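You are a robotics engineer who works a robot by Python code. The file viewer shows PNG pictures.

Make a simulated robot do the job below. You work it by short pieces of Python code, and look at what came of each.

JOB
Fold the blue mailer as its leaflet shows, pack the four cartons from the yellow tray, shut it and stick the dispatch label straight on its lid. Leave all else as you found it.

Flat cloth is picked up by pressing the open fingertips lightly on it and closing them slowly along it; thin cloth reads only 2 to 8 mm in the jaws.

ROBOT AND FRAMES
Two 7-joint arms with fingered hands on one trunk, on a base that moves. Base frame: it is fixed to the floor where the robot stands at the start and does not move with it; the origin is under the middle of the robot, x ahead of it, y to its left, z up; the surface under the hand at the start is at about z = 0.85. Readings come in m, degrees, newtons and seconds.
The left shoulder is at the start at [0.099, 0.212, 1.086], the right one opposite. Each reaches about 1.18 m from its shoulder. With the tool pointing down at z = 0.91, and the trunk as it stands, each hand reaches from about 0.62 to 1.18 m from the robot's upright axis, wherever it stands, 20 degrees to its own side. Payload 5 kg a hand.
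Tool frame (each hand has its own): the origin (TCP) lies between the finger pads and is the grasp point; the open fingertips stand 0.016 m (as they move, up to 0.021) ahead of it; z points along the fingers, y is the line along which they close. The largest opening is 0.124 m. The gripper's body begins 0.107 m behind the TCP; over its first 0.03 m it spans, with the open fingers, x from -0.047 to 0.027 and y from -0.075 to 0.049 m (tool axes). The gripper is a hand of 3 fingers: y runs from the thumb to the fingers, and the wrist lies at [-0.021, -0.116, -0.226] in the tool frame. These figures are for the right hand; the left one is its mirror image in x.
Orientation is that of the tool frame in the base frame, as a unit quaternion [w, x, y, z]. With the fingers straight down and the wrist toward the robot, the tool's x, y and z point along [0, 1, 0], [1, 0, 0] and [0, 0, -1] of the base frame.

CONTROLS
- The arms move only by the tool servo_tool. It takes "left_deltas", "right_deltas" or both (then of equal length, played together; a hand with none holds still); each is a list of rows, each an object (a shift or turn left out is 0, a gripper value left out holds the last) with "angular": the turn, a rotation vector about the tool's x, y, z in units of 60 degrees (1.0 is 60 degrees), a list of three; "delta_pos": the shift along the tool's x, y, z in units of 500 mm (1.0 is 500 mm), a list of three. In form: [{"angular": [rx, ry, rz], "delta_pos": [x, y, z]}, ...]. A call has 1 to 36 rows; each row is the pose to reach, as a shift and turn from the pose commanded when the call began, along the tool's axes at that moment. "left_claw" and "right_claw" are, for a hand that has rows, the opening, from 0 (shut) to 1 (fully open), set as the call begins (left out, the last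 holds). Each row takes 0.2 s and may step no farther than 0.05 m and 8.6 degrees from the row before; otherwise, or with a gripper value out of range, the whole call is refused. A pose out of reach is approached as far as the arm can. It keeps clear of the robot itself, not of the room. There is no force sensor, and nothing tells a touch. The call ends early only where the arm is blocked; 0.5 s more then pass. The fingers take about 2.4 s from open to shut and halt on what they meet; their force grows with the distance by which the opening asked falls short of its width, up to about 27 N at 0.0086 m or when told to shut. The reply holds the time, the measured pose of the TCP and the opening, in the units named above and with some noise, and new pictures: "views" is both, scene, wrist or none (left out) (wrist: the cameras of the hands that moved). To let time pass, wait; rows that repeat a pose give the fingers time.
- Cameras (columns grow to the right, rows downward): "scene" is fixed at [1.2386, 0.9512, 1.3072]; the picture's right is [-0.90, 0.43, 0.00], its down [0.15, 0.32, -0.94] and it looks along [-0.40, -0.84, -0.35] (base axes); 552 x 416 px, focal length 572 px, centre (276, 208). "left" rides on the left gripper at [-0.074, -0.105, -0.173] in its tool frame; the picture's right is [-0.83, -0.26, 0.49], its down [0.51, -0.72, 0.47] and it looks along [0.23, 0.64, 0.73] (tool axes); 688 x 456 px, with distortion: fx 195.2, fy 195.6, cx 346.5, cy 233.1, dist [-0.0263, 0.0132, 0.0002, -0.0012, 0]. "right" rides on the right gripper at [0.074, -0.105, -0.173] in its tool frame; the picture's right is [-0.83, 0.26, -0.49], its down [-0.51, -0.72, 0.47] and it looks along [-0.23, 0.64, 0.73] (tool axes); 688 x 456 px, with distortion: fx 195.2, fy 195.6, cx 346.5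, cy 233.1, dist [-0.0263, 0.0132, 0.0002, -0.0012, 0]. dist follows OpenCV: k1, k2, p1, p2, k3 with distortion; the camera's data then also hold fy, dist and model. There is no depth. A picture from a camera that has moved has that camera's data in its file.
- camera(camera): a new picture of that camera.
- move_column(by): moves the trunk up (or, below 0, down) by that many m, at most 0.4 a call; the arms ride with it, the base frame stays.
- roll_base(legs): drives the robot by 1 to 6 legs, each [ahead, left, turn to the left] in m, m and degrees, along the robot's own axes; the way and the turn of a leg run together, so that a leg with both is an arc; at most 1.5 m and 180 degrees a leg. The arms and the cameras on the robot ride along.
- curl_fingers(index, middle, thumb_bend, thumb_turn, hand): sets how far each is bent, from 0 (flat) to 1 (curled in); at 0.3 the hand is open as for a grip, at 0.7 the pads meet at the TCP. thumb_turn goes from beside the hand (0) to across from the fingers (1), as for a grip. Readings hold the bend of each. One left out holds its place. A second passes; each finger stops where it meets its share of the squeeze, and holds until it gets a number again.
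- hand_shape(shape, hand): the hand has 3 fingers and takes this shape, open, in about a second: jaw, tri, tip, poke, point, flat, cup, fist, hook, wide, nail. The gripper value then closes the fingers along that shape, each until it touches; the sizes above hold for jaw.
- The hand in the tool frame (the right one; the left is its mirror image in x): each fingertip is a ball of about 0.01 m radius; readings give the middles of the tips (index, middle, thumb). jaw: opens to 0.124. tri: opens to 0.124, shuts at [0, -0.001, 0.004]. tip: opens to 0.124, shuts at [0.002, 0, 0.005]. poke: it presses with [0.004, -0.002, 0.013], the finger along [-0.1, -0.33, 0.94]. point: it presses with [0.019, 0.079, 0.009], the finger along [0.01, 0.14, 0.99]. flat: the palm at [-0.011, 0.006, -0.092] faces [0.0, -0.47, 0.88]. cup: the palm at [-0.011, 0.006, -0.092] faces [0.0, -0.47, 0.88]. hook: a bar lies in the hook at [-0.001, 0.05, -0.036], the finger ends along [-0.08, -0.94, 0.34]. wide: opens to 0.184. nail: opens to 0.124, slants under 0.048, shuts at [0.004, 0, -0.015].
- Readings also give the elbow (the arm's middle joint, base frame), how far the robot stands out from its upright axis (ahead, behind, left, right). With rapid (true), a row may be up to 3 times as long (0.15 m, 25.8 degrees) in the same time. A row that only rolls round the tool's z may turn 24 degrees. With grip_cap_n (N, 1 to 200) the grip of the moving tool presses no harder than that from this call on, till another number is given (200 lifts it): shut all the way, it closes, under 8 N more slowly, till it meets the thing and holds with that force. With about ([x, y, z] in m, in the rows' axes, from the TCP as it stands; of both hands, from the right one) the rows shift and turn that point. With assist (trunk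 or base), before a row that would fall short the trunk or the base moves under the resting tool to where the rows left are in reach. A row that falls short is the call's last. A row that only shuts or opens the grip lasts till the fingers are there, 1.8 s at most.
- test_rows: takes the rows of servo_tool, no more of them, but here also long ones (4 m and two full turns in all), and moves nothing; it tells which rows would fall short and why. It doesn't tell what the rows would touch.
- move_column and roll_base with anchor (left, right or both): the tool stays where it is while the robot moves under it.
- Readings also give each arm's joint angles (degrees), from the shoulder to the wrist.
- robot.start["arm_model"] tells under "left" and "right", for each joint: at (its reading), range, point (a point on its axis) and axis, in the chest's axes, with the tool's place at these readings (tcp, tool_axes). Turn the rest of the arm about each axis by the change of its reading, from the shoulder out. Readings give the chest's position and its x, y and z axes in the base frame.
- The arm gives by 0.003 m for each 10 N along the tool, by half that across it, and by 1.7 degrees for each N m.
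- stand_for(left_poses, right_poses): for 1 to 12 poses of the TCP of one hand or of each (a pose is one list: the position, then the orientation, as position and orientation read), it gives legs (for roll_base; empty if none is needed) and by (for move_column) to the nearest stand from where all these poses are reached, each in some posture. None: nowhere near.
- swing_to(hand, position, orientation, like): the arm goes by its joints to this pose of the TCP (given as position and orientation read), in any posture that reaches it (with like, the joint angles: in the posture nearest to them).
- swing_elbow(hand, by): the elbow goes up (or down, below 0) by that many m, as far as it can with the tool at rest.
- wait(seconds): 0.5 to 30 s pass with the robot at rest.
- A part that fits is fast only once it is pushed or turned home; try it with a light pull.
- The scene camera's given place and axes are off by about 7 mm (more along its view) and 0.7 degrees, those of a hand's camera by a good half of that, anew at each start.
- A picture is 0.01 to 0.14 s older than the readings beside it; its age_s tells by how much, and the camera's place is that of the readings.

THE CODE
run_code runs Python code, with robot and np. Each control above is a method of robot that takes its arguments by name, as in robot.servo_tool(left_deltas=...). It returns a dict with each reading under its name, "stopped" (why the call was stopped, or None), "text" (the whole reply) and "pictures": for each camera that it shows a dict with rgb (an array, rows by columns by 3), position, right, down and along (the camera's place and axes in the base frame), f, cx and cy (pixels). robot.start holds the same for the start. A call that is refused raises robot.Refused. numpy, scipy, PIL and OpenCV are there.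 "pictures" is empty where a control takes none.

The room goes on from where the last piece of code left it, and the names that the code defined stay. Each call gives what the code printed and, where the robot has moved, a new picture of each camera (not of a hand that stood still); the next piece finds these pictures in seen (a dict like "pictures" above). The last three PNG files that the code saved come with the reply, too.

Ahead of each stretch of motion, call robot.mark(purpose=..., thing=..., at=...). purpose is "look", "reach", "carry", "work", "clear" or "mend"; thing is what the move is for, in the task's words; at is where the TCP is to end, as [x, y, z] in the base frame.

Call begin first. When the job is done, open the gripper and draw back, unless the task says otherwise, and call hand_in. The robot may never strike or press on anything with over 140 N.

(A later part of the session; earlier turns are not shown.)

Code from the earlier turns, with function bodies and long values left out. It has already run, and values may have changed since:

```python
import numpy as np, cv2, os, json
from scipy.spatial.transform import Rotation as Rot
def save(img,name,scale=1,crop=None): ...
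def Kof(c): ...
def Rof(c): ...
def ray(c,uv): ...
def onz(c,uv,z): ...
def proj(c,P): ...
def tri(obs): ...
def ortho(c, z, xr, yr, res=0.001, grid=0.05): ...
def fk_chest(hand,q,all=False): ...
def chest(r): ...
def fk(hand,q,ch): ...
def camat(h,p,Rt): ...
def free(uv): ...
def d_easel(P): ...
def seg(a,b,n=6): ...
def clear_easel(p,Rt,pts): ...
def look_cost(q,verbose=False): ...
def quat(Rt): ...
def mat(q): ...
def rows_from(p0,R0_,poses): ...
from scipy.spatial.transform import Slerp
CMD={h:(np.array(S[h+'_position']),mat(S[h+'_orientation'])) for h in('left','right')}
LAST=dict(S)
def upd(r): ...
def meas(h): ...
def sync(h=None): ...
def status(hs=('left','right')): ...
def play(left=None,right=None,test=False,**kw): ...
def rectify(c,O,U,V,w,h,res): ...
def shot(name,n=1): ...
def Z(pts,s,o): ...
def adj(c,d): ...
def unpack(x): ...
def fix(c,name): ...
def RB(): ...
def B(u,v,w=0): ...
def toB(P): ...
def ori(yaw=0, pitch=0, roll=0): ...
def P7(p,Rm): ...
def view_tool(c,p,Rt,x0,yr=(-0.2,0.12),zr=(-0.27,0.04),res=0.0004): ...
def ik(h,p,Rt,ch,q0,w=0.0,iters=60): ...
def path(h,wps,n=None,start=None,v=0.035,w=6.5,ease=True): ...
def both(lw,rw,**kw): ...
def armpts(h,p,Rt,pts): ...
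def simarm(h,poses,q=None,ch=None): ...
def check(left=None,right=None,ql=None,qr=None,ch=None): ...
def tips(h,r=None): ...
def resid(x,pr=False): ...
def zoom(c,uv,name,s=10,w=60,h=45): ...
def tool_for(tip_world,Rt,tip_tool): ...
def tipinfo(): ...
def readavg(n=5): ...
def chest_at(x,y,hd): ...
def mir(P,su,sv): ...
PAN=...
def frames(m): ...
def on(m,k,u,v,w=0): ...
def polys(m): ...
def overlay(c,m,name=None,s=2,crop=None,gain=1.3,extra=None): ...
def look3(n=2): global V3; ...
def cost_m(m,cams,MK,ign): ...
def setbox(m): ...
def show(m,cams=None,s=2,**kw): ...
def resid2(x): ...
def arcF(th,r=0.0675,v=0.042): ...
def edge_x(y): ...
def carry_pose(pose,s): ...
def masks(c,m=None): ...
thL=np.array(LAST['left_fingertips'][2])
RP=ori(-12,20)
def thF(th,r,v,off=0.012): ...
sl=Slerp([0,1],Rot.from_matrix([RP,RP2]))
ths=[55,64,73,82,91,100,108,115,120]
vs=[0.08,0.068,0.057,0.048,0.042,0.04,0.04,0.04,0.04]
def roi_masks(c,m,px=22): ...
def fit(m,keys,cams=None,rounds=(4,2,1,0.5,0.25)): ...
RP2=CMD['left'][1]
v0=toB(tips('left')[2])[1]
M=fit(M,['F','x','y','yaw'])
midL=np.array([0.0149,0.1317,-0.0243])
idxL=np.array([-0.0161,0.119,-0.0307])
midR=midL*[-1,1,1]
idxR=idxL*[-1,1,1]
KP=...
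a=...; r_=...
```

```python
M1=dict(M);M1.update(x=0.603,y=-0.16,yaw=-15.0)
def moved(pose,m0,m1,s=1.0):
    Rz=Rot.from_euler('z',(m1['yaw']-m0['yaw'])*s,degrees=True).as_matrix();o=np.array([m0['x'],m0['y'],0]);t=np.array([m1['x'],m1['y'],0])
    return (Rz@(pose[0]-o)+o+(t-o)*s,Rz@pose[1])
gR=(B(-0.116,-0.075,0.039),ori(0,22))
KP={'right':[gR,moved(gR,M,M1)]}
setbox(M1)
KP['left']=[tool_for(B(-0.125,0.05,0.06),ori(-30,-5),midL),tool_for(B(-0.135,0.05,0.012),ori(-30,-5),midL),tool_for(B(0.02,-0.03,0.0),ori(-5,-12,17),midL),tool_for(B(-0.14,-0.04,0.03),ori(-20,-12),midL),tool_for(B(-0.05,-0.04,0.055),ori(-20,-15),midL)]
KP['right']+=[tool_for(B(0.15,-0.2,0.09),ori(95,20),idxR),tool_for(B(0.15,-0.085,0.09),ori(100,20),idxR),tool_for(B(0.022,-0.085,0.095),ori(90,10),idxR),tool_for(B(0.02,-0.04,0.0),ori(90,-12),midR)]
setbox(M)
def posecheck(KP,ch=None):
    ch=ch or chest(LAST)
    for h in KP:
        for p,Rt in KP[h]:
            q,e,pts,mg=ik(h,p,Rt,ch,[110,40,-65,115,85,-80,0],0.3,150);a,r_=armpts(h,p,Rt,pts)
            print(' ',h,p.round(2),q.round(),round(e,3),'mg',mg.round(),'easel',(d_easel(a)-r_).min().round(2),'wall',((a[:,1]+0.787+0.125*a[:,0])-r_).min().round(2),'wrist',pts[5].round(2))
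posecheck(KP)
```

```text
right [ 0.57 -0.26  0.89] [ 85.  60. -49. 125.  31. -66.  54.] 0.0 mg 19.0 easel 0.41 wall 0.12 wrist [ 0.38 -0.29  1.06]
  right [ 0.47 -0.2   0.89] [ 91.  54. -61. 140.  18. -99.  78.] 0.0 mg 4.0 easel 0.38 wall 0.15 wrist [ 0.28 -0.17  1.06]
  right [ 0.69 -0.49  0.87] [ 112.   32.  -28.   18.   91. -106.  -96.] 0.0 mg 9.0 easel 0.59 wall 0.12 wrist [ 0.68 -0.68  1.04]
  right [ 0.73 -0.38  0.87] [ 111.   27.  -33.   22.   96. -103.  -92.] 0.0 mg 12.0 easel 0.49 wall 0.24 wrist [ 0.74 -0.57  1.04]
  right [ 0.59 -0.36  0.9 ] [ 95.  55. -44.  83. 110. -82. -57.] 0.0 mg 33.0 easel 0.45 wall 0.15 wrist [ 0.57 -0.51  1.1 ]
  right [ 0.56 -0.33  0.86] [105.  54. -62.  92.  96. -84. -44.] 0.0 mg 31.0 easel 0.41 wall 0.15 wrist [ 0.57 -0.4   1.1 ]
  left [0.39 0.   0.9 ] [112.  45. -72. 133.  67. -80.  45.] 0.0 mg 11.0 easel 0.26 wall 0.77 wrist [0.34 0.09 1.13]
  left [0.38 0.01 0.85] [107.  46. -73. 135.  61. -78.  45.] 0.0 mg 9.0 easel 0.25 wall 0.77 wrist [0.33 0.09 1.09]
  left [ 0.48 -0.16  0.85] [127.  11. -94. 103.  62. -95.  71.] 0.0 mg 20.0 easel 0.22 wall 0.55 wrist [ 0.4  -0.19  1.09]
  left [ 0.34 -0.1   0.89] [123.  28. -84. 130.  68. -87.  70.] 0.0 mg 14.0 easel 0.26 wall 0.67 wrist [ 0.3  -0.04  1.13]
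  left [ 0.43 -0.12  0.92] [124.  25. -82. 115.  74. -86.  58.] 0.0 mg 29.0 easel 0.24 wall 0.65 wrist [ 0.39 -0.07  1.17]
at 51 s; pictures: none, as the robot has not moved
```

```python
setbox(M1);lwait=tool_for(B(-0.125,0.07,0.10),ori(-30,-5),midL);setbox(M)
pl,Rl=CMD['left']
lw=[(pl+RB()@np.array([-0.045,0.01,0.0]),Rl),(pl+RB()@np.array([-0.11,0.07,0.04]),Slerp([0,1],Rot.from_matrix([Rl,lwait[1]]))(0.4).as_matrix()),lwait]
zt=gR[1][:,2]
rw=[(CMD['right'][0]+[-0.005,0,0.05],ori(50,0)),(B(-0.07,-0.07,0.105),ori(25,10)),(B(-0.143,-0.075,0.088),ori(0,22)),(B(-0.132,-0.075,0.062),ori(0,22)),gR]
a=path('left',lw,v=0.04,w=7);b_=path('right',rw,v=0.025,w=7)
check(a,b_)
tR=np.array(LAST['right_fingertips'])
for p,Rt in b_: print((toB(tR@Rt.T+p)[[0,2]][:,[0,2]]*1000).round().tolist())
```

```text
left n 15 err 0.0 margin 7 easel 0.211 @ 1 wall 0.568 table 0.109 q end [116.  47. -69. 133.  73. -81.  43.] elbow [0.3  0.53 1.06]
right n 15 err 0.0 margin 15 easel 0.326 @ 0 wall 0.104 table 0.038 q end [ 86.  60. -51. 125.  31. -65.  55.] elbow [ 0.1  -0.61  0.96]
arm-arm 0.061 @ 0
[[-2.0, 20.0], [-18.0, 21.0]]
[[-1.0, 33.0], [-21.0, 34.0]]
[[-0.0, 46.0], [-25.0, 47.0]]
[[0.0, 58.0], [-30.0, 59.0]]
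[[-5.0, 74.0], [-40.0, 72.0]]
[[-18.0, 90.0], [-58.0, 86.0]]
[[-37.0, 102.0], [-82.0, 95.0]]
[[-56.0, 106.0], [-104.0, 96.0]]
[[-80.0, 105.0], [-131.0, 92.0]]
[[-102.0, 102.0], [-155.0, 85.0]]
[[-114.0, 97.0], [-168.0, 78.0]]
[[-114.0, 88.0], [-167.0, 67.0]]
[[-105.0, 69.0], [-159.0, 49.0]]
[[-98.0, 56.0], [-151.0, 36.0]]
[[-89.0, 45.0], [-142.0, 25.0]]
at 51 s; pictures: none, as the robot has not moved
```

```python
robot.mark(purpose='reach',thing='front wall of the blue mailer',at=gR[0].round(3).tolist())
r=play(a,b_);status()
r=play(right=[CMD['right']],right_claw=0.0,grip_cap_n=12);status(('right',));tipinfo()
look3();M=fit(M,['F','x','y','yaw']);setbox(M)
```

```text
t 54.7 stopped None
left [0.3971 0.0214 0.9376] err mm [ 1.5 -2.3 -1.7] deg [-0.2 -0.1  0.2] gap 0.1382 q [142.4, 49.0, -99.5, 132.9, 77.3, -61.8, 48.3] elbow [0.2763, 0.5449, 1.2057] bend [0.0, 0.0, 0.37, 1.0]
right [ 0.5735 -0.2567  0.8906] err mm [-0.9 -0.3 -0.4] deg [-0.1  0.2  0.2] gap 0.0384 q [86.3, 60.4, -51.0, 124.8, 31.3, -65.2, 54.7] elbow [0.0966, -0.6102, 0.9616] bend [0.58, 0.58, 0.57, 1.0]
t 56.8 stopped None
right [ 0.5734 -0.2576  0.8915] err mm [-1.  -1.2  0.5] deg [-0.1 -0.   0.2] gap 0.0046 q [86.3, 60.5, -51.0, 124.9, 31.2, -65.2, 54.8] elbow [0.0938, -0.6119, 0.9632] bend [0.7, 0.7, 0.68, 1.0]
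left tool [[-0.0161, 0.119, -0.0307], [0.0149, 0.1317, -0.0243], [-0.0021, -0.0329, -0.0179]] box [[-208.8, 111.3, 106.4], [-177.7, 123.1, 98.9], [-300.7, 233.7, 106.3]]
right tool [[0.009, 0.0084, 0.0049], [-0.0165, 0.0089, 0.0044], [0.0001, -0.0122, 0.0027]] box [[-107.4, -67.1, 38.1], [-107.1, -92.6, 38.8], [-127.3, -76.1, 32.4]]
fit 560 {'F': 44.0, 'x': 0.6826, 'y': -0.1727, 'yaw': 3.1}
at 57 s; pictures: scene, right, left
```

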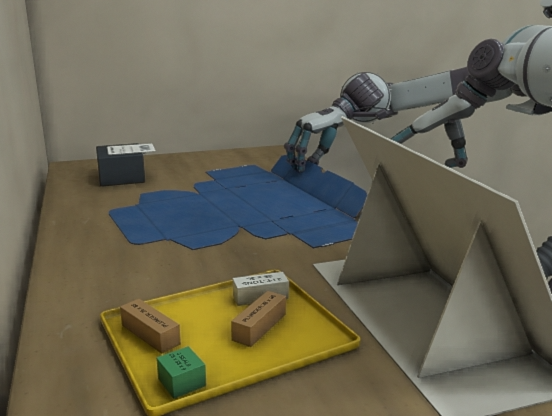

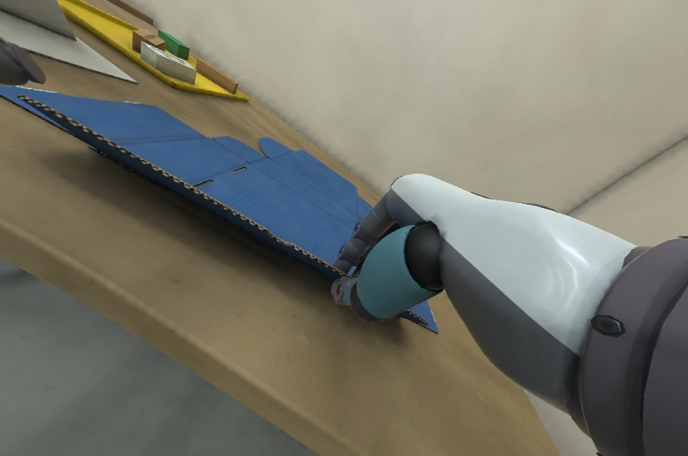

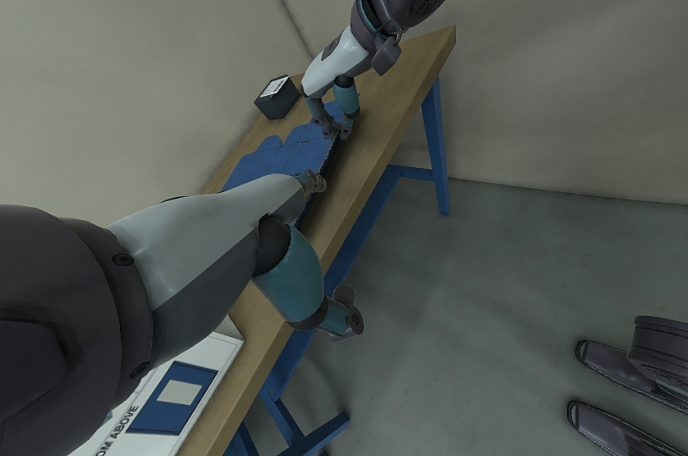

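```python
g0=CMD['right']
ss=np.linspace(0,1,11)[1:];ss=ss-0.5*np.sin(2*np.pi*ss)/(2*np.pi)
b_=[]
for s in ss:
    p,Rt=moved(g0,M,M1,s);b_.append((p+[0,0,0.003*np.sin(np.pi*s)],Rt))
setbox(M1);RLv=ori(-30,8);l1=tool_for(B(-0.113,0.045,0.072),RLv,midL)
a=path('left',[l1],n=10)
check(a,b_)
robot.mark(purpose='carry',thing='blue mailer (nearer, to reach behind its lid)',at=b_[-1][0].round(3).tolist())
r=play(a,b_);status();tipinfo()
look3();M.update(x=M1['x'],y=M1['y'],yaw=M1['yaw']);M=fit(M,['x','y','yaw','F']);setbox(M)
overlay(V3['left'],M,'a.png',s=2,crop=(200,0,688,400))
```

```text
left n 10 err 0.0 margin 7 easel 0.257 @ 0 wall 0.768 table 0.059 q end [101.  48. -67. 137.  52. -72.  45.] elbow [0.27 0.54 0.98]
right n 10 err 0.0 margin 4 easel 0.381 @ 9 wall 0.119 table 0.017 q end [ 89.  54. -58. 140.  17. -99.  76.] elbow [ 0.14 -0.58  0.94]
arm-arm 0.055 @ 9
t 59.4 stopped None
left [ 0.4079 -0.0089  0.8799] err mm [ 2.8 -0.9 -1.7] deg [-0.  -0.2  0.1] gap 0.1382 q [131.7, 49.9, -100.8, 137.0, 50.5, -54.7, 60.2] elbow [0.2862, 0.5473, 1.1399] bend [0.0, 0.0, 0.37, 1.0]
right [ 0.4747 -0.2059  0.8927] err mm [ 0.6 -0.   1.7] deg [ 0.2 -0.4  0.1] gap 0.0031 q [85.4, 52.6, -54.7, 140.2, 16.0, -98.7, 73.7] elbow [0.1353, -0.5753, 0.9266] bend [0.71, 0.7, 0.68, 1.0]
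left tool [[-0.0161, 0.119, -0.0307], [0.0149, 0.1317, -0.0243], [-0.0021, -0.0329, -0.0179]] box [[-137.3, 24.8, 75.1], [-110.2, 44.9, 70.6], [-259.0, 111.1, 41.0]]
right tool [[0.0097, 0.0074, 0.0042], [-0.0154, 0.0084, 0.0043], [0.0001, -0.0122, 0.0027]] box [[-103.6, -67.8, 39.7], [-102.6, -92.9, 39.8], [-122.3, -77.4, 33.6]]
fit 920 {'x': 0.5975, 'y': -0.1515, 'yaw': -11.2, 'F': 86.0}
at 59 s; pictures: scene, right, left, a.png
```

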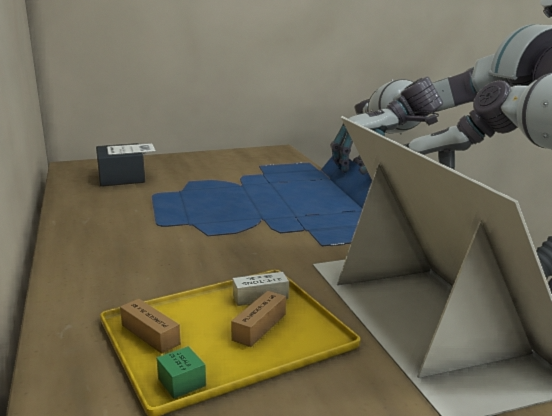

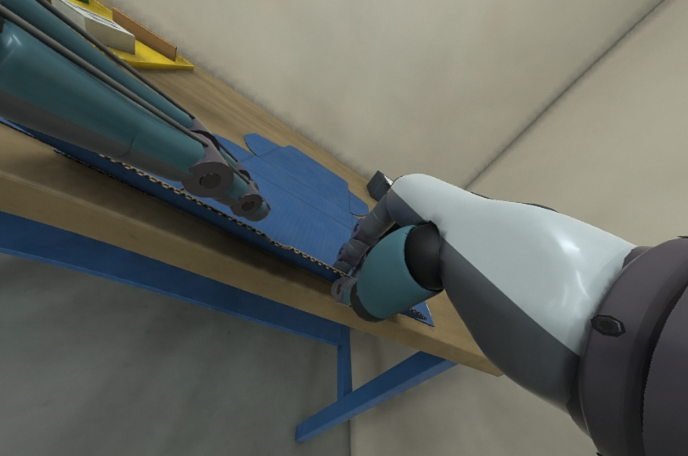

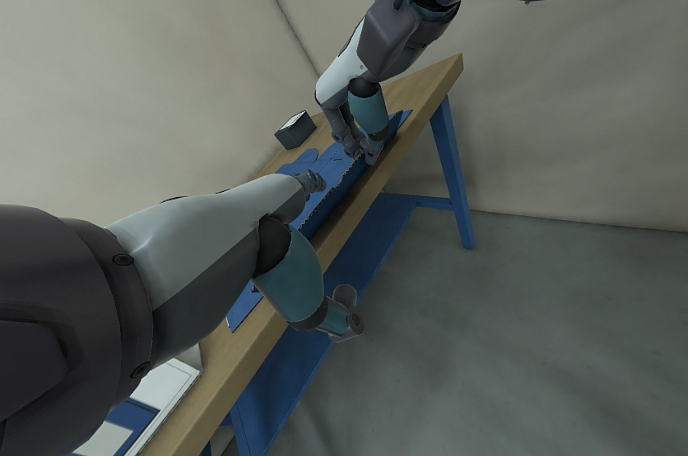

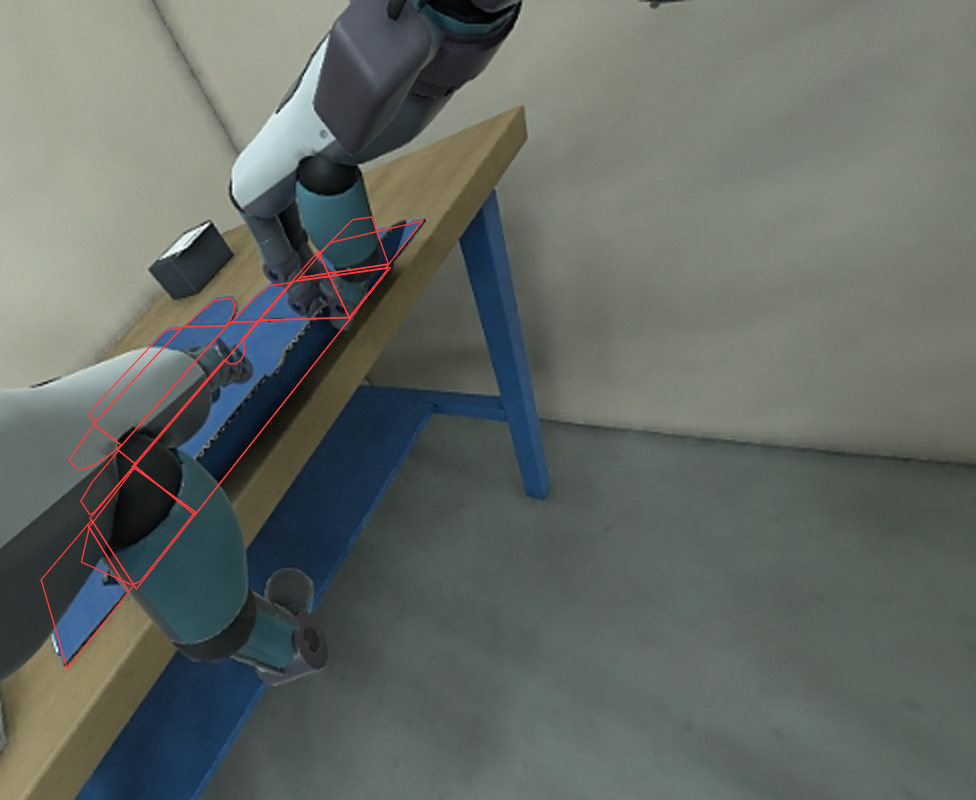

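```python
M['F']=47.;M=fit(M,['x','y','yaw']);setbox(M)
g=CMD['right']
b_=[g]+path('right',[(g[0]+RB()@np.array([-0.016,0,0.024]),g[1]),(g[0]+RB()@np.array([-0.018,-0.02,0.07]),ori(10,20)),(B(-0.07,-0.17,0.14),ori(30,15))],v=0.03)
robot.mark(purpose='clear',thing='front wall of the blue mailer',at=b_[-1][0].round(3).tolist())
r=play(right=[g],right_claw=0.22)
r=play(right=b_[1:]);status(('right',))
robot.mark(purpose='reach',thing='lid and back wall of the blue mailer',at=B(0.15,-0.36,0.04).round(3).tolist())
r=robot.hand_shape(shape='flat',hand='right');upd(r);print(LAST['right_fingertips'],LAST['right_bend'])
rwait=tool_for(B(0.155,-0.225,0.10),ori(88,20),idxR)
b_=path('right',[(B(0.03,-0.30,0.13),ori(60,18)),rwait],v=0.035)
def onF(th,r,v,off=0.01):
    t=np.radians(th);return B(-0.0802-r*np.cos(t)+off*np.sin(t),v,r*np.sin(t)+off*np.cos(t))
lw=[tool_for(B(-0.112,0.04,0.05),RLv,midL),tool_for(B(-0.120,0.04,0.032),RLv,midL),tool_for(B(-0.128,0.04,0.016),RLv,midL)]
a=path('left',lw,v=0.008)
n=len(b_);a=[CMD['left']]*(n-3)+a
check(a,b_)
```

```text
fit 1445 {'x': 0.5985, 'y': -0.152, 'yaw': -11.2}
t 63.3 stopped None
right [ 0.4971 -0.3061  0.9904] err mm [ 0.3 -0.9 -1.6] deg [ 0.  -0.2 -0. ] gap 0.0261 q [89.9, 72.7, -39.9, 126.5, 67.5, -62.2, 29.1] elbow [0.0261, -0.6577, 1.0358] bend [0.62, 0.61, 0.62, 1.0]
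[[0.0162, 0.1168, -0.0284], [-0.014, 0.124, -0.0175], [0.0571, 0.066, -0.0551]] [0.02, 0.04, 0.33, 0.14]
left n 17 err 0.0 margin 4 easel 0.256 @ 15 wall 0.763 table 0.014 q end [ 93.  48. -68. 140.  43. -71.  45.] elbow [0.25 0.54 0.94]
right n 17 err 0.0 margin 11 easel 0.472 @ 0 wall 0.054 table 0.062 q end [ 112.   34.  -29.   19.   93. -104.  -93.] elbow [ 0.29 -0.47  1.05]
arm-arm 0.245 @ 0
at 64 s; pictures: scene, right
```

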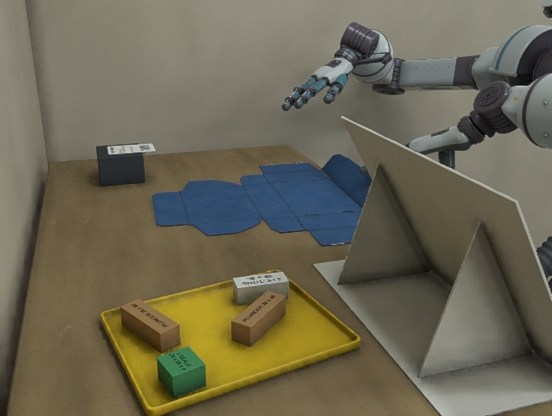

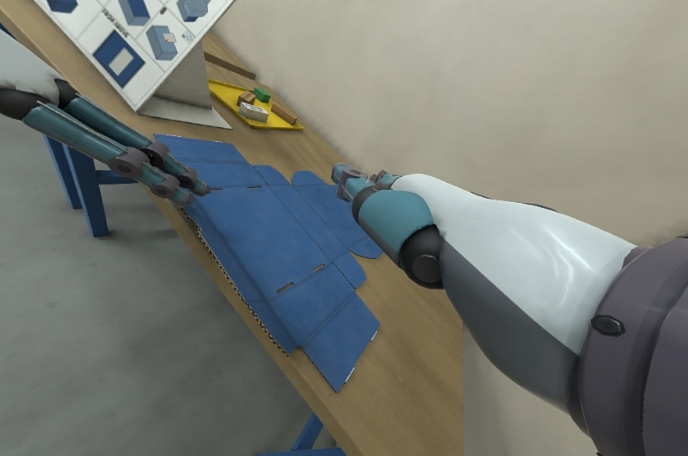

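```python
r=robot.curl_fingers(hand='right',index=0.0,middle=0.0,thumb_turn=1.0,thumb_bend=0.8);upd(r)
robot.mark(purpose='work',thing='blue mailer (tip it by the front wall to reach under the lid)',at=a[-1][0].round(3).tolist())
r=play(a,b_);status();tipinfo()
look3()
def tilted(m,tilt):
    m=dict(m);yaw=np.radians(m['yaw']);d=np.array([np.cos(yaw),np.sin(yaw)]);t=np.radians(tilt)
    m['x']+=d[0]*0.0802*(np.cos(t)-1);m['y']+=d[1]*0.0802*(np.cos(t)-1);m['z']=0.852+0.0802*np.sin(t);m['pitch']=-tilt;return m
best=min([(cost_m(dict(tilted(M,t),F=t+8),V3,{k:masks(c) for k,c in V3.items() if 1},None),t) for t in range(0,45,3)]);print(best)
Mt=fit(dict(tilted(M,best[1]),F=best[1]+8),['x','y','yaw','pitch','z','K'])
overlay(V3['scene'],Mt,'a.png',s=3,crop=(120,30,430,290))
```

```text
t 69.5 stopped None
left [ 0.3824 -0.0093  0.8253] err mm [ 2.1 -0.7 -0.3] deg [-0.2 -0.5  0.2] gap 0.1428 q [125.8, 49.8, -103.2, 139.6, 39.6, -55.7, 65.0] elbow [0.2892, 0.5473, 1.1004] bend [0.0, 0.02, 0.37, 1.0]
right [ 0.6987 -0.507   0.8821] err mm [-0.7 -1.9 -0.4] deg [-0.2 -0.1 -0.1] gap 0.1034 q [114.2, 35.8, -45.3, 19.2, 107.8, -101.5, -93.9] elbow [0.2876, -0.4813, 1.055] bend [0.0, 0.0, 0.82, 0.29]
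left tool [[-0.0159, 0.1229, -0.0355], [0.0137, 0.1283, -0.0212], [-0.0021, -0.0329, -0.0179]] box [[-151.8, 20.2, 26.6], [-129.1, 40.8, 13.3], [-270.2, 115.7, -13.9]]
right tool [[0.0166, 0.1187, -0.0301], [-0.0152, 0.1306, -0.0237], [0.0811, 0.0189, -0.0366]] box [[154.2, -226.8, 98.6], [186.5, -214.6, 96.7], [86.3, -320.4, 70.8]]
(np.float32(22126.75), 0)
fit 1357 {'x': 0.5995, 'y': -0.1557, 'yaw': -11.6, 'pitch': 0.4, 'z': 0.8525, 'K': 0.0}
at 70 s; pictures: scene, right, left, a.png
```

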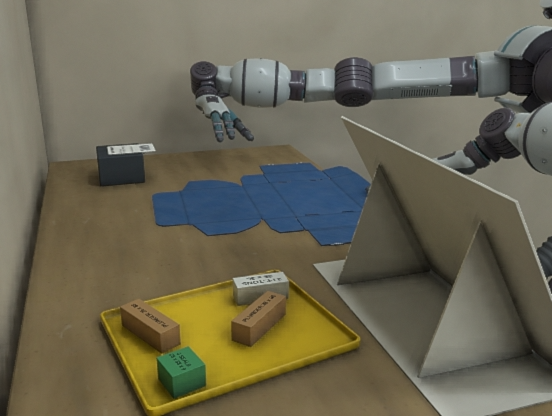

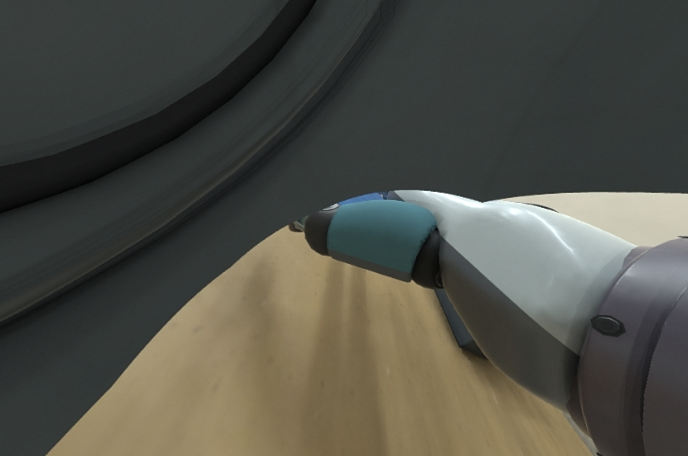

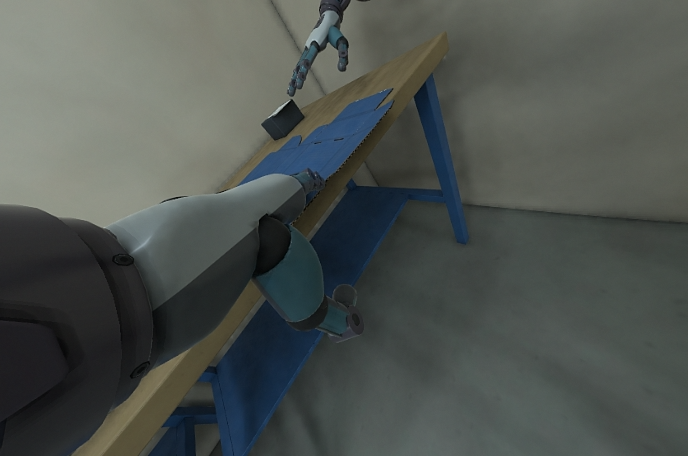

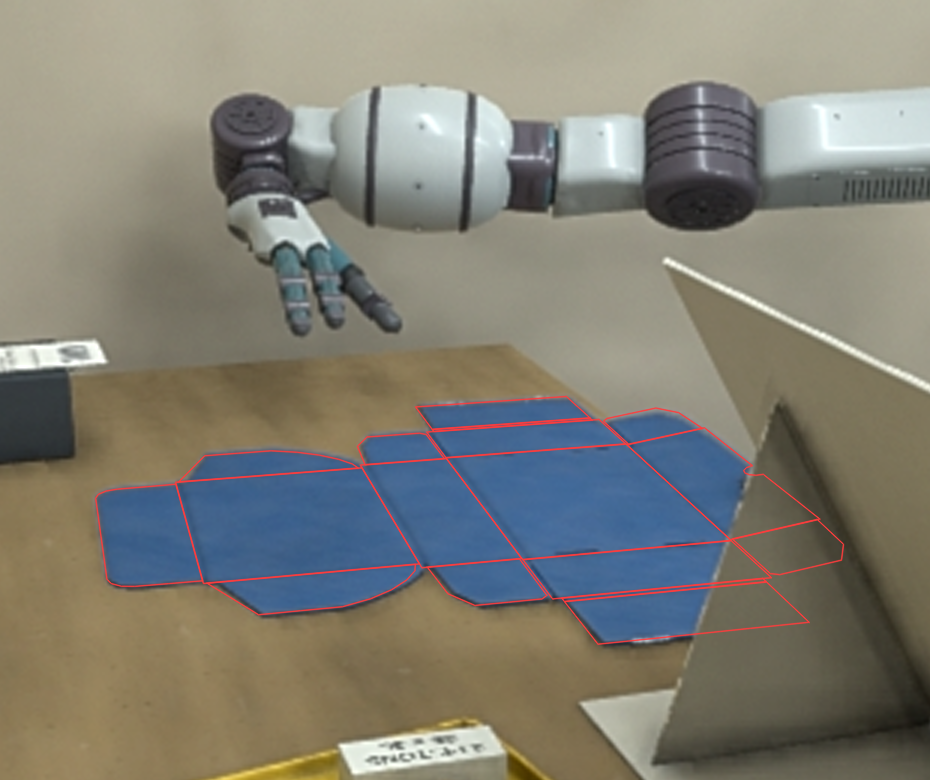

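```python
M.update(x=Mt['x'],y=Mt['y'],yaw=Mt['yaw']);setbox(M)
m=fit(dict(M,F=12),['F'],{'scene':V3['scene']})
lw=[tool_for(B(-0.122,0.045,0.045),RLv,midL),tool_for(B(-0.125,0.05,0.085),ori(-28,2),midL)]
robot.mark(purpose='mend',thing='front wall of the blue mailer',at=lw[-1][0].round(3).tolist())
r=play(path('left',lw,v=0.02));status();tipinfo()
look3();m=min([fit(dict(M,F=f),['F'],{k:V3[k] for k in('scene','left')}) for f in(15,40)],key=lambda m:0)
zoom(V3['scene'],(320,200),'a.png',6,70,55)
```

```text
fit 1066 {'F': 4.5}
t 71.3 stopped None
left [ 0.3775 -0.0111  0.9049] err mm [ 0.7 -1.3 -3.2] deg [-0.3  0.  -0.1] gap 0.1376 q [137.1, 46.5, -98.9, 139.0, 59.7, -63.6, 65.9] elbow [0.3005, 0.5265, 1.1706] bend [0.0, 0.0, 0.37, 1.0]
right [ 0.6987 -0.5071  0.8819] err mm [-0.7 -2.  -0.6] deg [-0.2  0.  -0.1] gap 0.1035 q [114.2, 35.9, -45.3, 19.6, 107.8, -101.5, -93.6] elbow [0.2877, -0.4814, 1.0533] bend [0.0, 0.0, 0.82, 0.29]
left tool [[-0.0168, 0.1174, -0.0302], [0.015, 0.131, -0.0234], [-0.0021, -0.0329, -0.0179]] box [[-151.9, 27.7, 87.6], [-124.7, 49.2, 81.2], [-277.1, 111.1, 69.6]]
right tool [[0.0166, 0.1187, -0.0301], [-0.0152, 0.1306, -0.0237], [0.0811, 0.0189, -0.0366]] box [[154.2, -222.3, 98.5], [186.4, -209.9, 96.5], [86.9, -316.5, 70.7]]
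fit 2991 {'F': 14.0}
fit 2893 {'F': 86.0}
a.png offset 250 145 scale 6
at 71 s; pictures: scene, left, a.png
```

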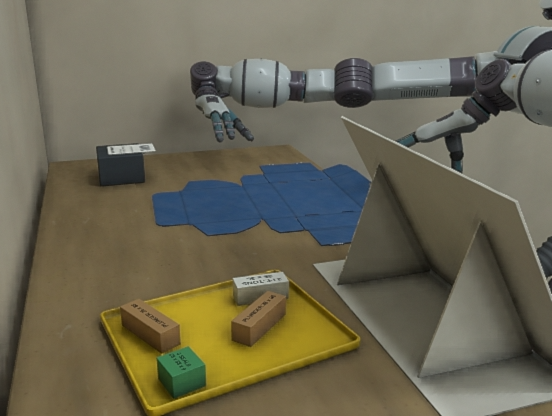

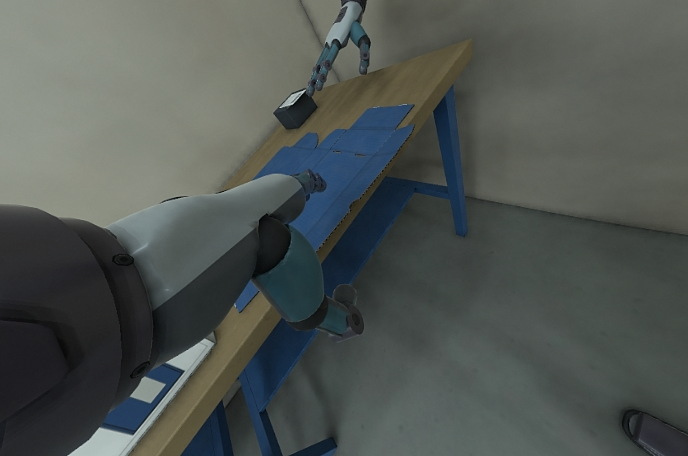

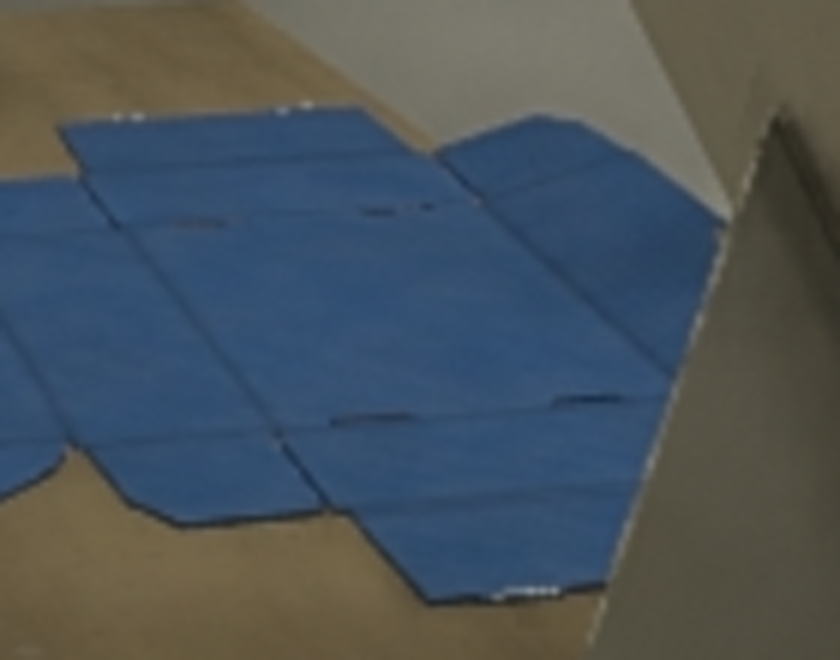

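```python
M['F']=14.
robot.mark(purpose='reach',thing='back wall of the blue mailer',at=B(0.12,-0.21,0.01).round(3).tolist())
r=robot.curl_fingers(hand='right',thumb_turn=1.0);upd(r);print(LAST['right_fingertips'],LAST['right_bend'],r['stopped'])
print(r['text'][:300])
```

```text
[[0.0166, 0.1187, -0.0301], [-0.0152, 0.1306, -0.0237], [0.0798, 0.0195, -0.0351]] [0.0, 0.0, 0.83, 0.29] None
t: 72.2
left_position: [0.3772, -0.0111, 0.905]
left_orientation: [0.018, 0.905, 0.425, 0.006]
left_finger_gap: 0.1376
left_shape: fingers
left_bend: [0.0, 0.0, 0.37, 1.0]
left_fingertips: [[-0.0168, 0.1174, -0.0302], [0.015, 0.131, -0.0234], [-0.0021, -0.0329, -0.0179]]
left_joint angles: [137.1, 4
at 72 s; pictures: scene
```

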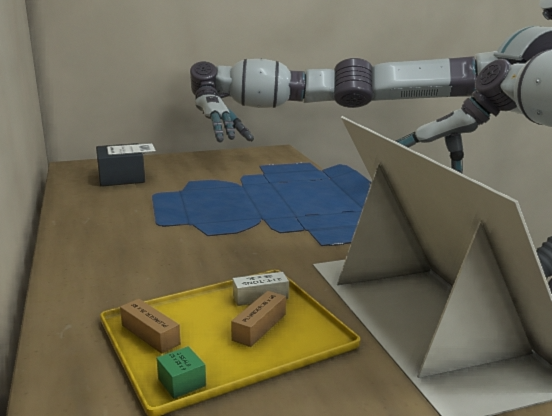

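```python
r=robot.hand_shape(shape='point',hand='right');upd(r);print(LAST['right_fingertips'],LAST['right_bend'])
ptR=np.array([0.019,0.0776,-0.001])
thL=np.array(LAST['left_fingertips'][2])
Rp=ori(85,0)
rw=[tool_for(B(0.125,-0.13,0.045),ori(86,6),ptR),tool_for(B(0.112,-0.085,0.025),Rp,ptR)]
RP=ori(-10,15)
lw=[tool_for(B(-0.215,0.03,0.02),ori(-20,8),thL),tool_for(B(-0.175,0.0,-0.012),RP,thL)]
a,b_=both(lw,rw,v=0.025,w=5);check(a,b_)
for v in(-0.1,-0.05,0,0.05): 
    p=B(-0.15,v);print(v,'overhang',round((edge_x(p[1])-p[0])*1000))
```

```text
[[0.0195, 0.0821, -0.0029], [-0.0144, -0.0105, -0.0629], [0.0246, 0.0358, -0.0296]] [0.25, 0.96, 0.93, 0.67]
left n 8 err 0.0 margin 6 easel 0.212 @ 7 wall 0.647 table 0.005 q end [101.  26. -78. 127.  22. -89.  72.] elbow [0.35 0.38 0.93]
right n 8 err 0.0 margin 15 easel 0.431 @ 7 wall 0.13 table 0.076 q end [106.  42. -53.  65.  98. -86. -58.] elbow [ 0.25 -0.52  1.  ]
arm-arm 0.181 @ 7
-0.1 overhang 45
-0.05 overhang 42
0 overhang 39
0.05 overhang 36
at 73 s; pictures: scene, right
```

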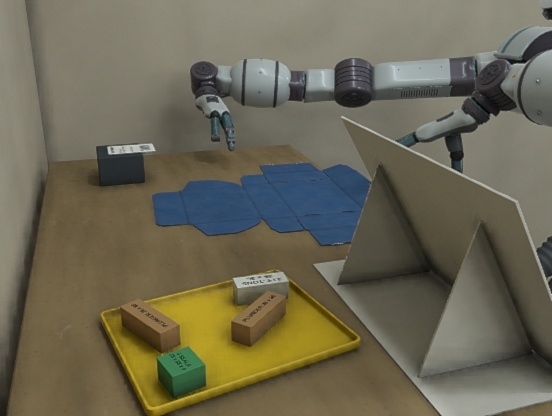

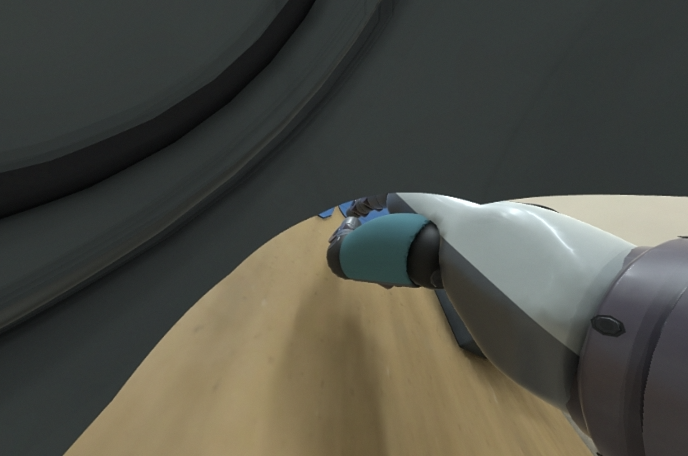

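```python
Rp=ori(86,-4)
rw=[tool_for(B(0.125,-0.13,0.045),ori(87,4),ptR),tool_for(B(0.112,-0.088,0.02),Rp,ptR),tool_for(B(0.112,-0.088,0.0055),Rp,ptR)]
RP=ori(-12,12)
lw=[tool_for(B(-0.215,0.03,0.02),ori(-20,8),thL),tool_for(B(-0.175,-0.02,-0.008),RP,thL),tool_for(B(-0.134,-0.03,-0.006),RP,thL)]
a,b_=both(lw,rw,v=0.022,w=5);check(a,b_)
robot.mark(purpose='reach',thing='back wall of the blue mailer',at=b_[-1][0].round(3).tolist())
r=play(a,b_);status();tipinfo()
```

```text
left n 12 err 0.0 margin 6 easel 0.193 @ 11 wall 0.616 table 0.019 q end [103.  22. -77. 118.  28. -86.  68.] elbow [0.37 0.35 0.94]
right n 12 err 0.0 margin 15 easel 0.432 @ 10 wall 0.125 table 0.083 q end [107.  41. -56.  64.  97. -86. -59.] elbow [ 0.25 -0.51  1.01]
arm-arm 0.132 @ 11
t 76.0 stopped None
left [ 0.4947 -0.1707  0.8333] err mm [-1.2 -0.1 -2. ] deg [ 0.1 -0.1 -0.2] gap 0.1389 q [125.8, 22.5, -100.7, 118.3, 35.7, -73.2, 87.9] elbow [0.3971, 0.3474, 1.1067] bend [0.0, 0.0, 0.37, 1.0]
right [ 0.688  -0.3456  0.8656] err mm [-1.  -1.4  3.7] deg [ 0.4 -0.3 -0. ] gap 0.0 q [105.9, 40.5, -53.1, 64.3, 94.8, -87.5, -59.0] elbow [0.2541, -0.5115, 1.0019] bend [0.27, 1.0, 1.0, 0.87]
left tool [[-0.0168, 0.1174, -0.0302], [0.015, 0.131, -0.0234], [-0.0018, -0.0334, -0.0171]] box [[2.9, -75.2, 35.2], [24.0, -47.2, 31.5], [-135.4, -29.8, -8.9]]
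right tool [[0.0179, 0.0792, 0.0005], [-0.0144, -0.0089, -0.0686], [0.0229, 0.0373, -0.0327]] box [[112.6, -88.1, 8.1], [138.7, -173.8, 82.7], [104.7, -127.4, 43.9]]
at 76 s; pictures: scene, right, left
```

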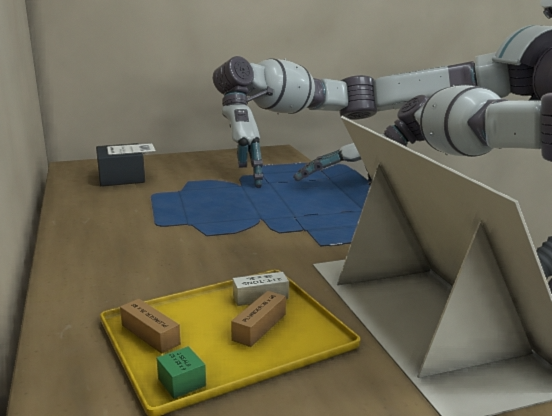

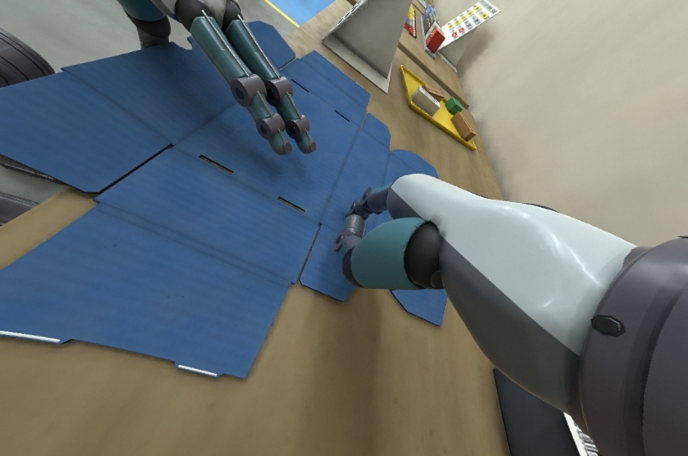

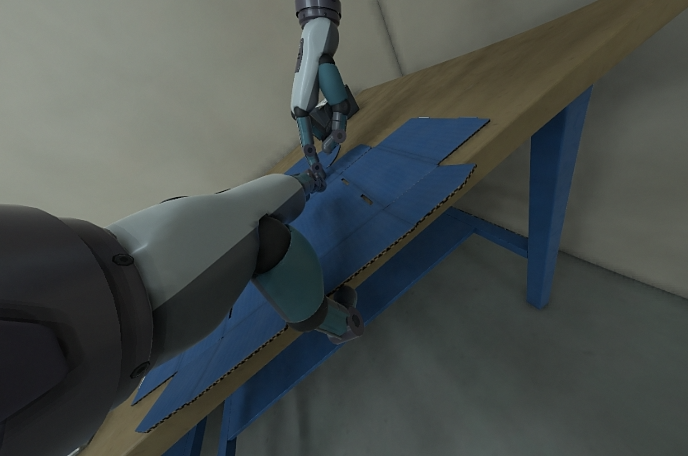

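```python
def arcK(th,v=-0.035,R=0.213):
    t=np.radians(th);return tool_for(B(0.0802-R*np.cos(t),v,R*np.sin(t)),RP,thL)
a=[arcK(t) for t in (2,7,14,22,30,38,46,53,59,64,66)]
b_=[(CMD['right'][0]-[0,0,0.003],CMD['right'][1])]
check(a,b_)
robot.mark(purpose='work',thing='back crease of the blue mailer',at=a[-1][0].round(3).tolist())
r=play(a,b_);status();tipinfo()
def invK(m,th):
    m=dict(m);yaw=np.radians(m['yaw']);d=np.array([np.cos(yaw),np.sin(yaw)]);t=np.radians(th)
    m['x']+=d[0]*0.0802*(1-np.cos(t));m['y']+=d[1]*0.0802*(1-np.cos(t));m['z']=0.852+0.0802*np.sin(t);m['pitch']=th;m['K']=th;return m
look3()
def scan(fn,vals,cams=None):
    cams=cams or V3;MK={k:masks(c) for k,c in cams.items()};cs=[cost_m(fn(v),cams,MK,None) for v in vals];i=int(np.argmin(cs));print('scan',vals[i],round(cs[i]));return vals[i]
th=scan(lambda t:invK(M,t),list(range(30,75,2)),{'scene':V3['scene']})
overlay(V3['scene'],invK(M,th),'a.png',s=3,crop=(120,0,430,270))
```

```text
left n 11 err 0.0 margin 26 easel 0.21 @ 2 wall 0.601 table 0.095 q end [123.  16. -72.  98.  48. -81.  57.] elbow [0.4 0.3 1.1]
right n 11 err 0.0 margin 28 easel 0.434 @ 0 wall 0.237 table 0.082 q end [107.  41. -57.  64.  97. -86. -59.] elbow [ 0.25 -0.51  1.01]
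arm-arm 0.071 @ 10
t 78.7 stopped None
left [ 0.6209 -0.2032  1.0345] err mm [ 1.  -2.  -1.4] deg [ 0.1 -0.  -0.1] gap 0.1385 q [136.1, 18.4, -88.5, 97.3, 57.4, -70.0, 65.9] elbow [0.3924, 0.3152, 1.1935] bend [0.0, 0.0, 0.37, 1.0]
right [ 0.6885 -0.344   0.8643] err mm [-0.5  0.2  5.4] deg [ 1.2 -0.4 -0.3] gap 0.0 q [105.6, 40.6, -52.7, 64.2, 95.3, -87.1, -59.0] elbow [0.2512, -0.5078, 1.0023] bend [0.28, 1.0, 1.0, 0.87]
left tool [[-0.0168, 0.1174, -0.0302], [0.015, 0.131, -0.0234], [-0.0017, -0.0343, -0.0157]] box [[133.1, -81.5, 236.4], [154.2, -53.4, 232.7], [-5.9, -36.1, 190.7]]
right tool [[0.0184, 0.0772, 0.0002], [-0.0144, -0.0089, -0.0686], [0.0229, 0.0373, -0.0327]] box [[112.4, -88.3, 8.4], [138.9, -173.1, 81.3], [105.1, -126.1, 43.1]]
scan 62 534
at 79 s; pictures: scene, left, a.png
```

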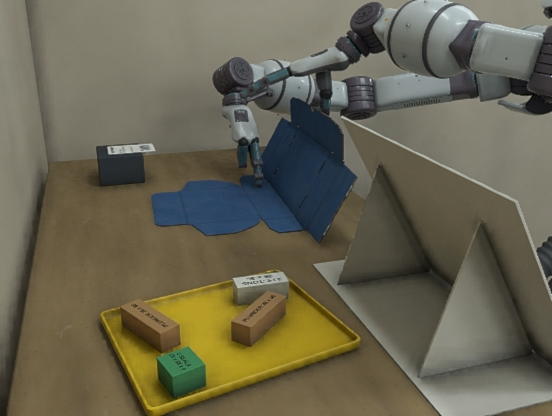

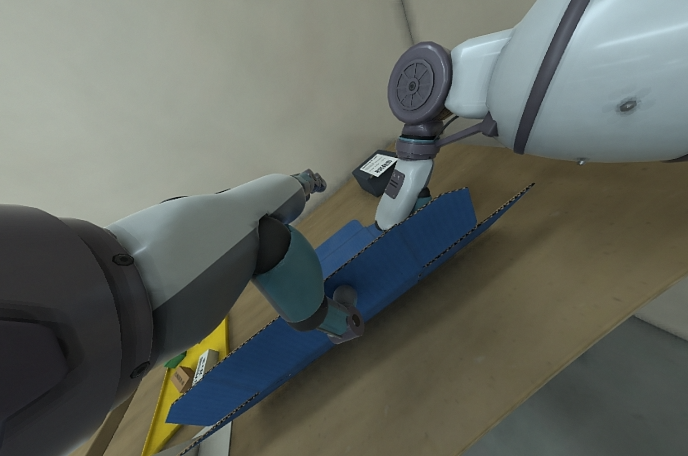

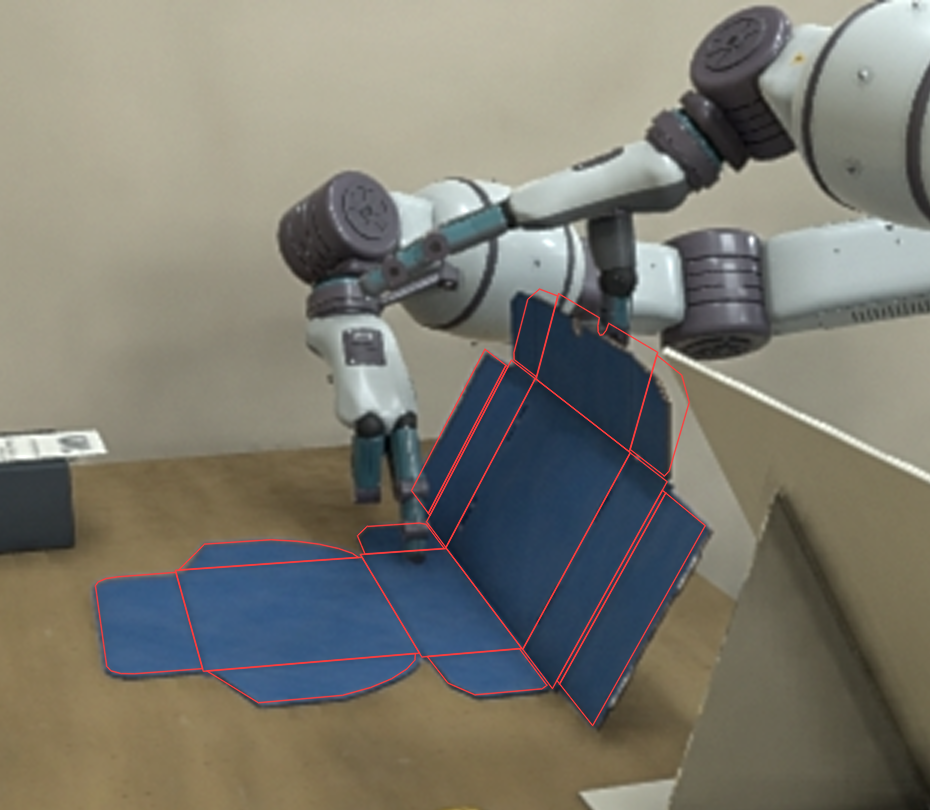

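```python
def armspheres(h,q=None,ch=None,pose=None):
    p,Rt,pts,ax=fk(h,q if q is not None else LAST[h+'_joint angles'],ch or chest(LAST))
    if pose is None and q is None: pose=meas(h)
    if pose is not None: pts=pts+(pose[0]-p);p,Rt=pose
    sg=-1 if h=='left' else 1
    f=ax[4] if ax[4]@(pts[5]-pts[4])>0 else -ax[4]
    S_=[(pts[5]-f*d,r_) for d,r_ in((0,0.055),(0.06,0.045),(0.11,0.058),(0.155,0.067),(0.2,0.058),(0.26,0.045),(0.32,0.05))]+[(pts[3],0.07)]
    for t,r_ in(([-0.021,-0.116,-0.226],0.05),([-0.02,-0.085,-0.185],0.04),([-0.012,-0.06,-0.148],0.03),([-0.01,-0.025,-0.128],0.03),([-0.005,0.01,-0.112],0.027),([0.012,0.04,-0.1],0.015),([-0.018,0.04,-0.1],0.015),([0.074,-0.105,-0.173],0.018),([0.0,-0.028,-0.095],0.02)):
        S_.append((p+Rt@(np.array(t)*[sg,1,1]),r_))
    return np.array([s[0] for s in S_]),np.array([s[1] for s in S_])
from matplotlib.path import Path as MPath
def d_panel(m,k,P):
    Rk,t=frames(m)[k];q=(np.atleast_2d(P)-t)@Rk;poly=np.array(PAN[k][3]);ins=MPath(poly).contains_points(q[:,:2])
    A=poly;Bv=np.roll(poly,-1,0)-poly;s=np.clip(((q[:,None,:2]-A)*Bv).sum(2)/np.maximum((Bv**2).sum(1),1e-12),0,1)
    d2=np.linalg.norm(q[:,None,:2]-(A+s[...,None]*Bv),axis=2).min(1);d2[ins]=0
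    return np.hypot(d2,np.maximum(np.abs(q[:,2]+0.0012)-0.0012,0))
def clearance(m,C,r_,skip=()):
    best=(9,None,None)
    for k in PAN:
        if k in skip: continue
        d=d_panel(m,k,C)-r_;i=int(np.argmin(d))
        if d[i]<best[0]: best=(round(float(d[i]),3),k,i)
    return best
M['F']=scan(lambda f:invK(dict(M,F=f),62),list(range(10,45,2)),{'scene':V3['scene']})
C,r_=armspheres('right');print((toB(C)*1000).round())
for th in(62,70,80,90,95,100,105): print(th,clearance(invK(dict(M,F=35),th),C,r_))
```

```text
Traceback (most recent call last):
  File "code54", line 12, in <module>
    from matplotlib.path import Path as MPath
ModuleNotFoundError: No module named 'matplotlib'
at 79 s; pictures: none, as the robot has not moved
```

```python
def inpoly(poly,q):
    x,y=q[:,0:1],q[:,1:2];A=poly;Bn=np.roll(poly,-1,0)
    c=((A[:,1]>y)!=(Bn[:,1]>y))&(x<(Bn[:,0]-A[:,0])*(y-A[:,1])/np.where(Bn[:,1]==A[:,1],1e-12,Bn[:,1]-A[:,1])+A[:,0])
    return c.sum(1)%2==1
def d_panel(m,k,P,T=None):
    Rk,t=(T or frames(m))[k];q=(np.atleast_2d(P)-t)@Rk;poly=np.array(PAN[k][3]);ins=inpoly(poly,q)
    A=poly;Bv=np.roll(poly,-1,0)-poly;s=np.clip(((q[:,None,:2]-A)*Bv).sum(2)/np.maximum((Bv**2).sum(1),1e-12),0,1)
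    d2=np.linalg.norm(q[:,None,:2]-(A+s[...,None]*Bv),axis=2).min(1);d2[ins]=0
    return np.hypot(d2,np.maximum(np.abs(q[:,2]+0.0012)-0.0012,0))
def clearance(m,C,r_,skip=()):
    best=(9,None,None);T=frames(m)
    for k in PAN:
        if k in skip: continue
        d=d_panel(m,k,C,T)-r_;i=int(np.argmin(d))
        if d[i]<best[0]: best=(round(float(d[i]),3),k,i)
    return best
M['F']=scan(lambda f:invK(dict(M,F=f),62),list(range(10,45,2)),{'scene':V3['scene']})
C,r_=armspheres('right');print((toB(C)*1000).round().tolist())
for th in(62,70,80,90,95,100,105): print(th,clearance(invK(dict(M,F=35),th),C,r_))
```

```text
scan 30 362
[[138.0, -272.0, 243.0], [85.0, -296.0, 228.0], [40.0, -315.0, 216.0], [0.0, -333.0, 205.0], [-40.0, -350.0, 193.0], [-93.0, -373.0, 179.0], [-146.0, -396.0, 164.0], [-271.0, -415.0, 148.0], [138.0, -273.0, 244.0], [139.0, -244.0, 201.0], [133.0, -220.0, 163.0], [134.0, -186.0, 141.0], [131.0, -152.0, 124.0], [116.0, -121.0, 110.0], [146.0, -123.0, 110.0], [44.0, -257.0, 190.0], [123.0, -190.0, 109.0]]
62 (0.026, 'IR', 3)
70 (0.023, 'IR', 3)
80 (0.021, 'IR', 2)
90 (0.019, 'eFR', 9)
95 (0.009, 'eFR', 10)
100 (-0.002, 'SR', 11)
105 (-0.015, 'SR', 11)
at 79 s; pictures: none, as the robot has not moved
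```

```python
a=[arcK(t,-0.045,R) for t,R in ((70,0.211),(77,0.209),(84,0.208),(91,0.207),(96,0.206),(98,0.206))]
robot.mark(purpose='work',thing='back crease of the blue mailer',at=a[-1][0].round(3).tolist())
r=play(a);status();tipinfo()
look3();sc_={'scene':V3['scene']}
th=scan(lambda t:invK(dict(M,F=40),t),list(range(70,105,2)),sc_);f=scan(lambda f:invK(dict(M,F=f),th),list(range(20,70,2)),sc_)
overlay(V3['scene'],invK(dict(M,F=f),th),'a.png',s=2,crop=(120,0,430,270))
```

```text
t 80.5 stopped None
left [ 0.7305 -0.2347  1.0454] err mm [-0.3 -0.5  0.1] deg [ 0.1 -0.  -0.1] gap 0.1386 q [133.6, 10.1, -86.1, 75.0, 59.9, -63.9, 51.9] elbow [0.4052, 0.2476, 1.182] bend [0.0, 0.0, 0.37, 1.0]
right [ 0.6886 -0.3438  0.8639] err mm [-0.4  0.4  5. ] deg [ 1.1 -0.2 -0.2] gap 0.1188 q [105.6, 40.5, -52.7, 64.2, 95.3, -87.2, -59.0] elbow [0.2512, -0.5078, 1.0023] bend [0.28, 1.0, 1.0, 0.87]
left tool [[-0.0168, 0.1174, -0.0302], [0.015, 0.131, -0.0234], [-0.0033, -0.0342, -0.0165]] box [[246.8, -90.3, 247.3], [267.9, -62.3, 243.6], [107.4, -46.5, 202.4]]
right tool [[0.0195, 0.078, -0.0008], [-0.0144, -0.0089, -0.0686], [0.0229, 0.0373, -0.0327]] box [[111.3, -87.1, 8.8], [139.1, -172.7, 80.8], [105.1, -125.8, 42.7]]
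scan 94 265
scan 34 262
at 81 s; pictures: scene, right, left, a.png
```

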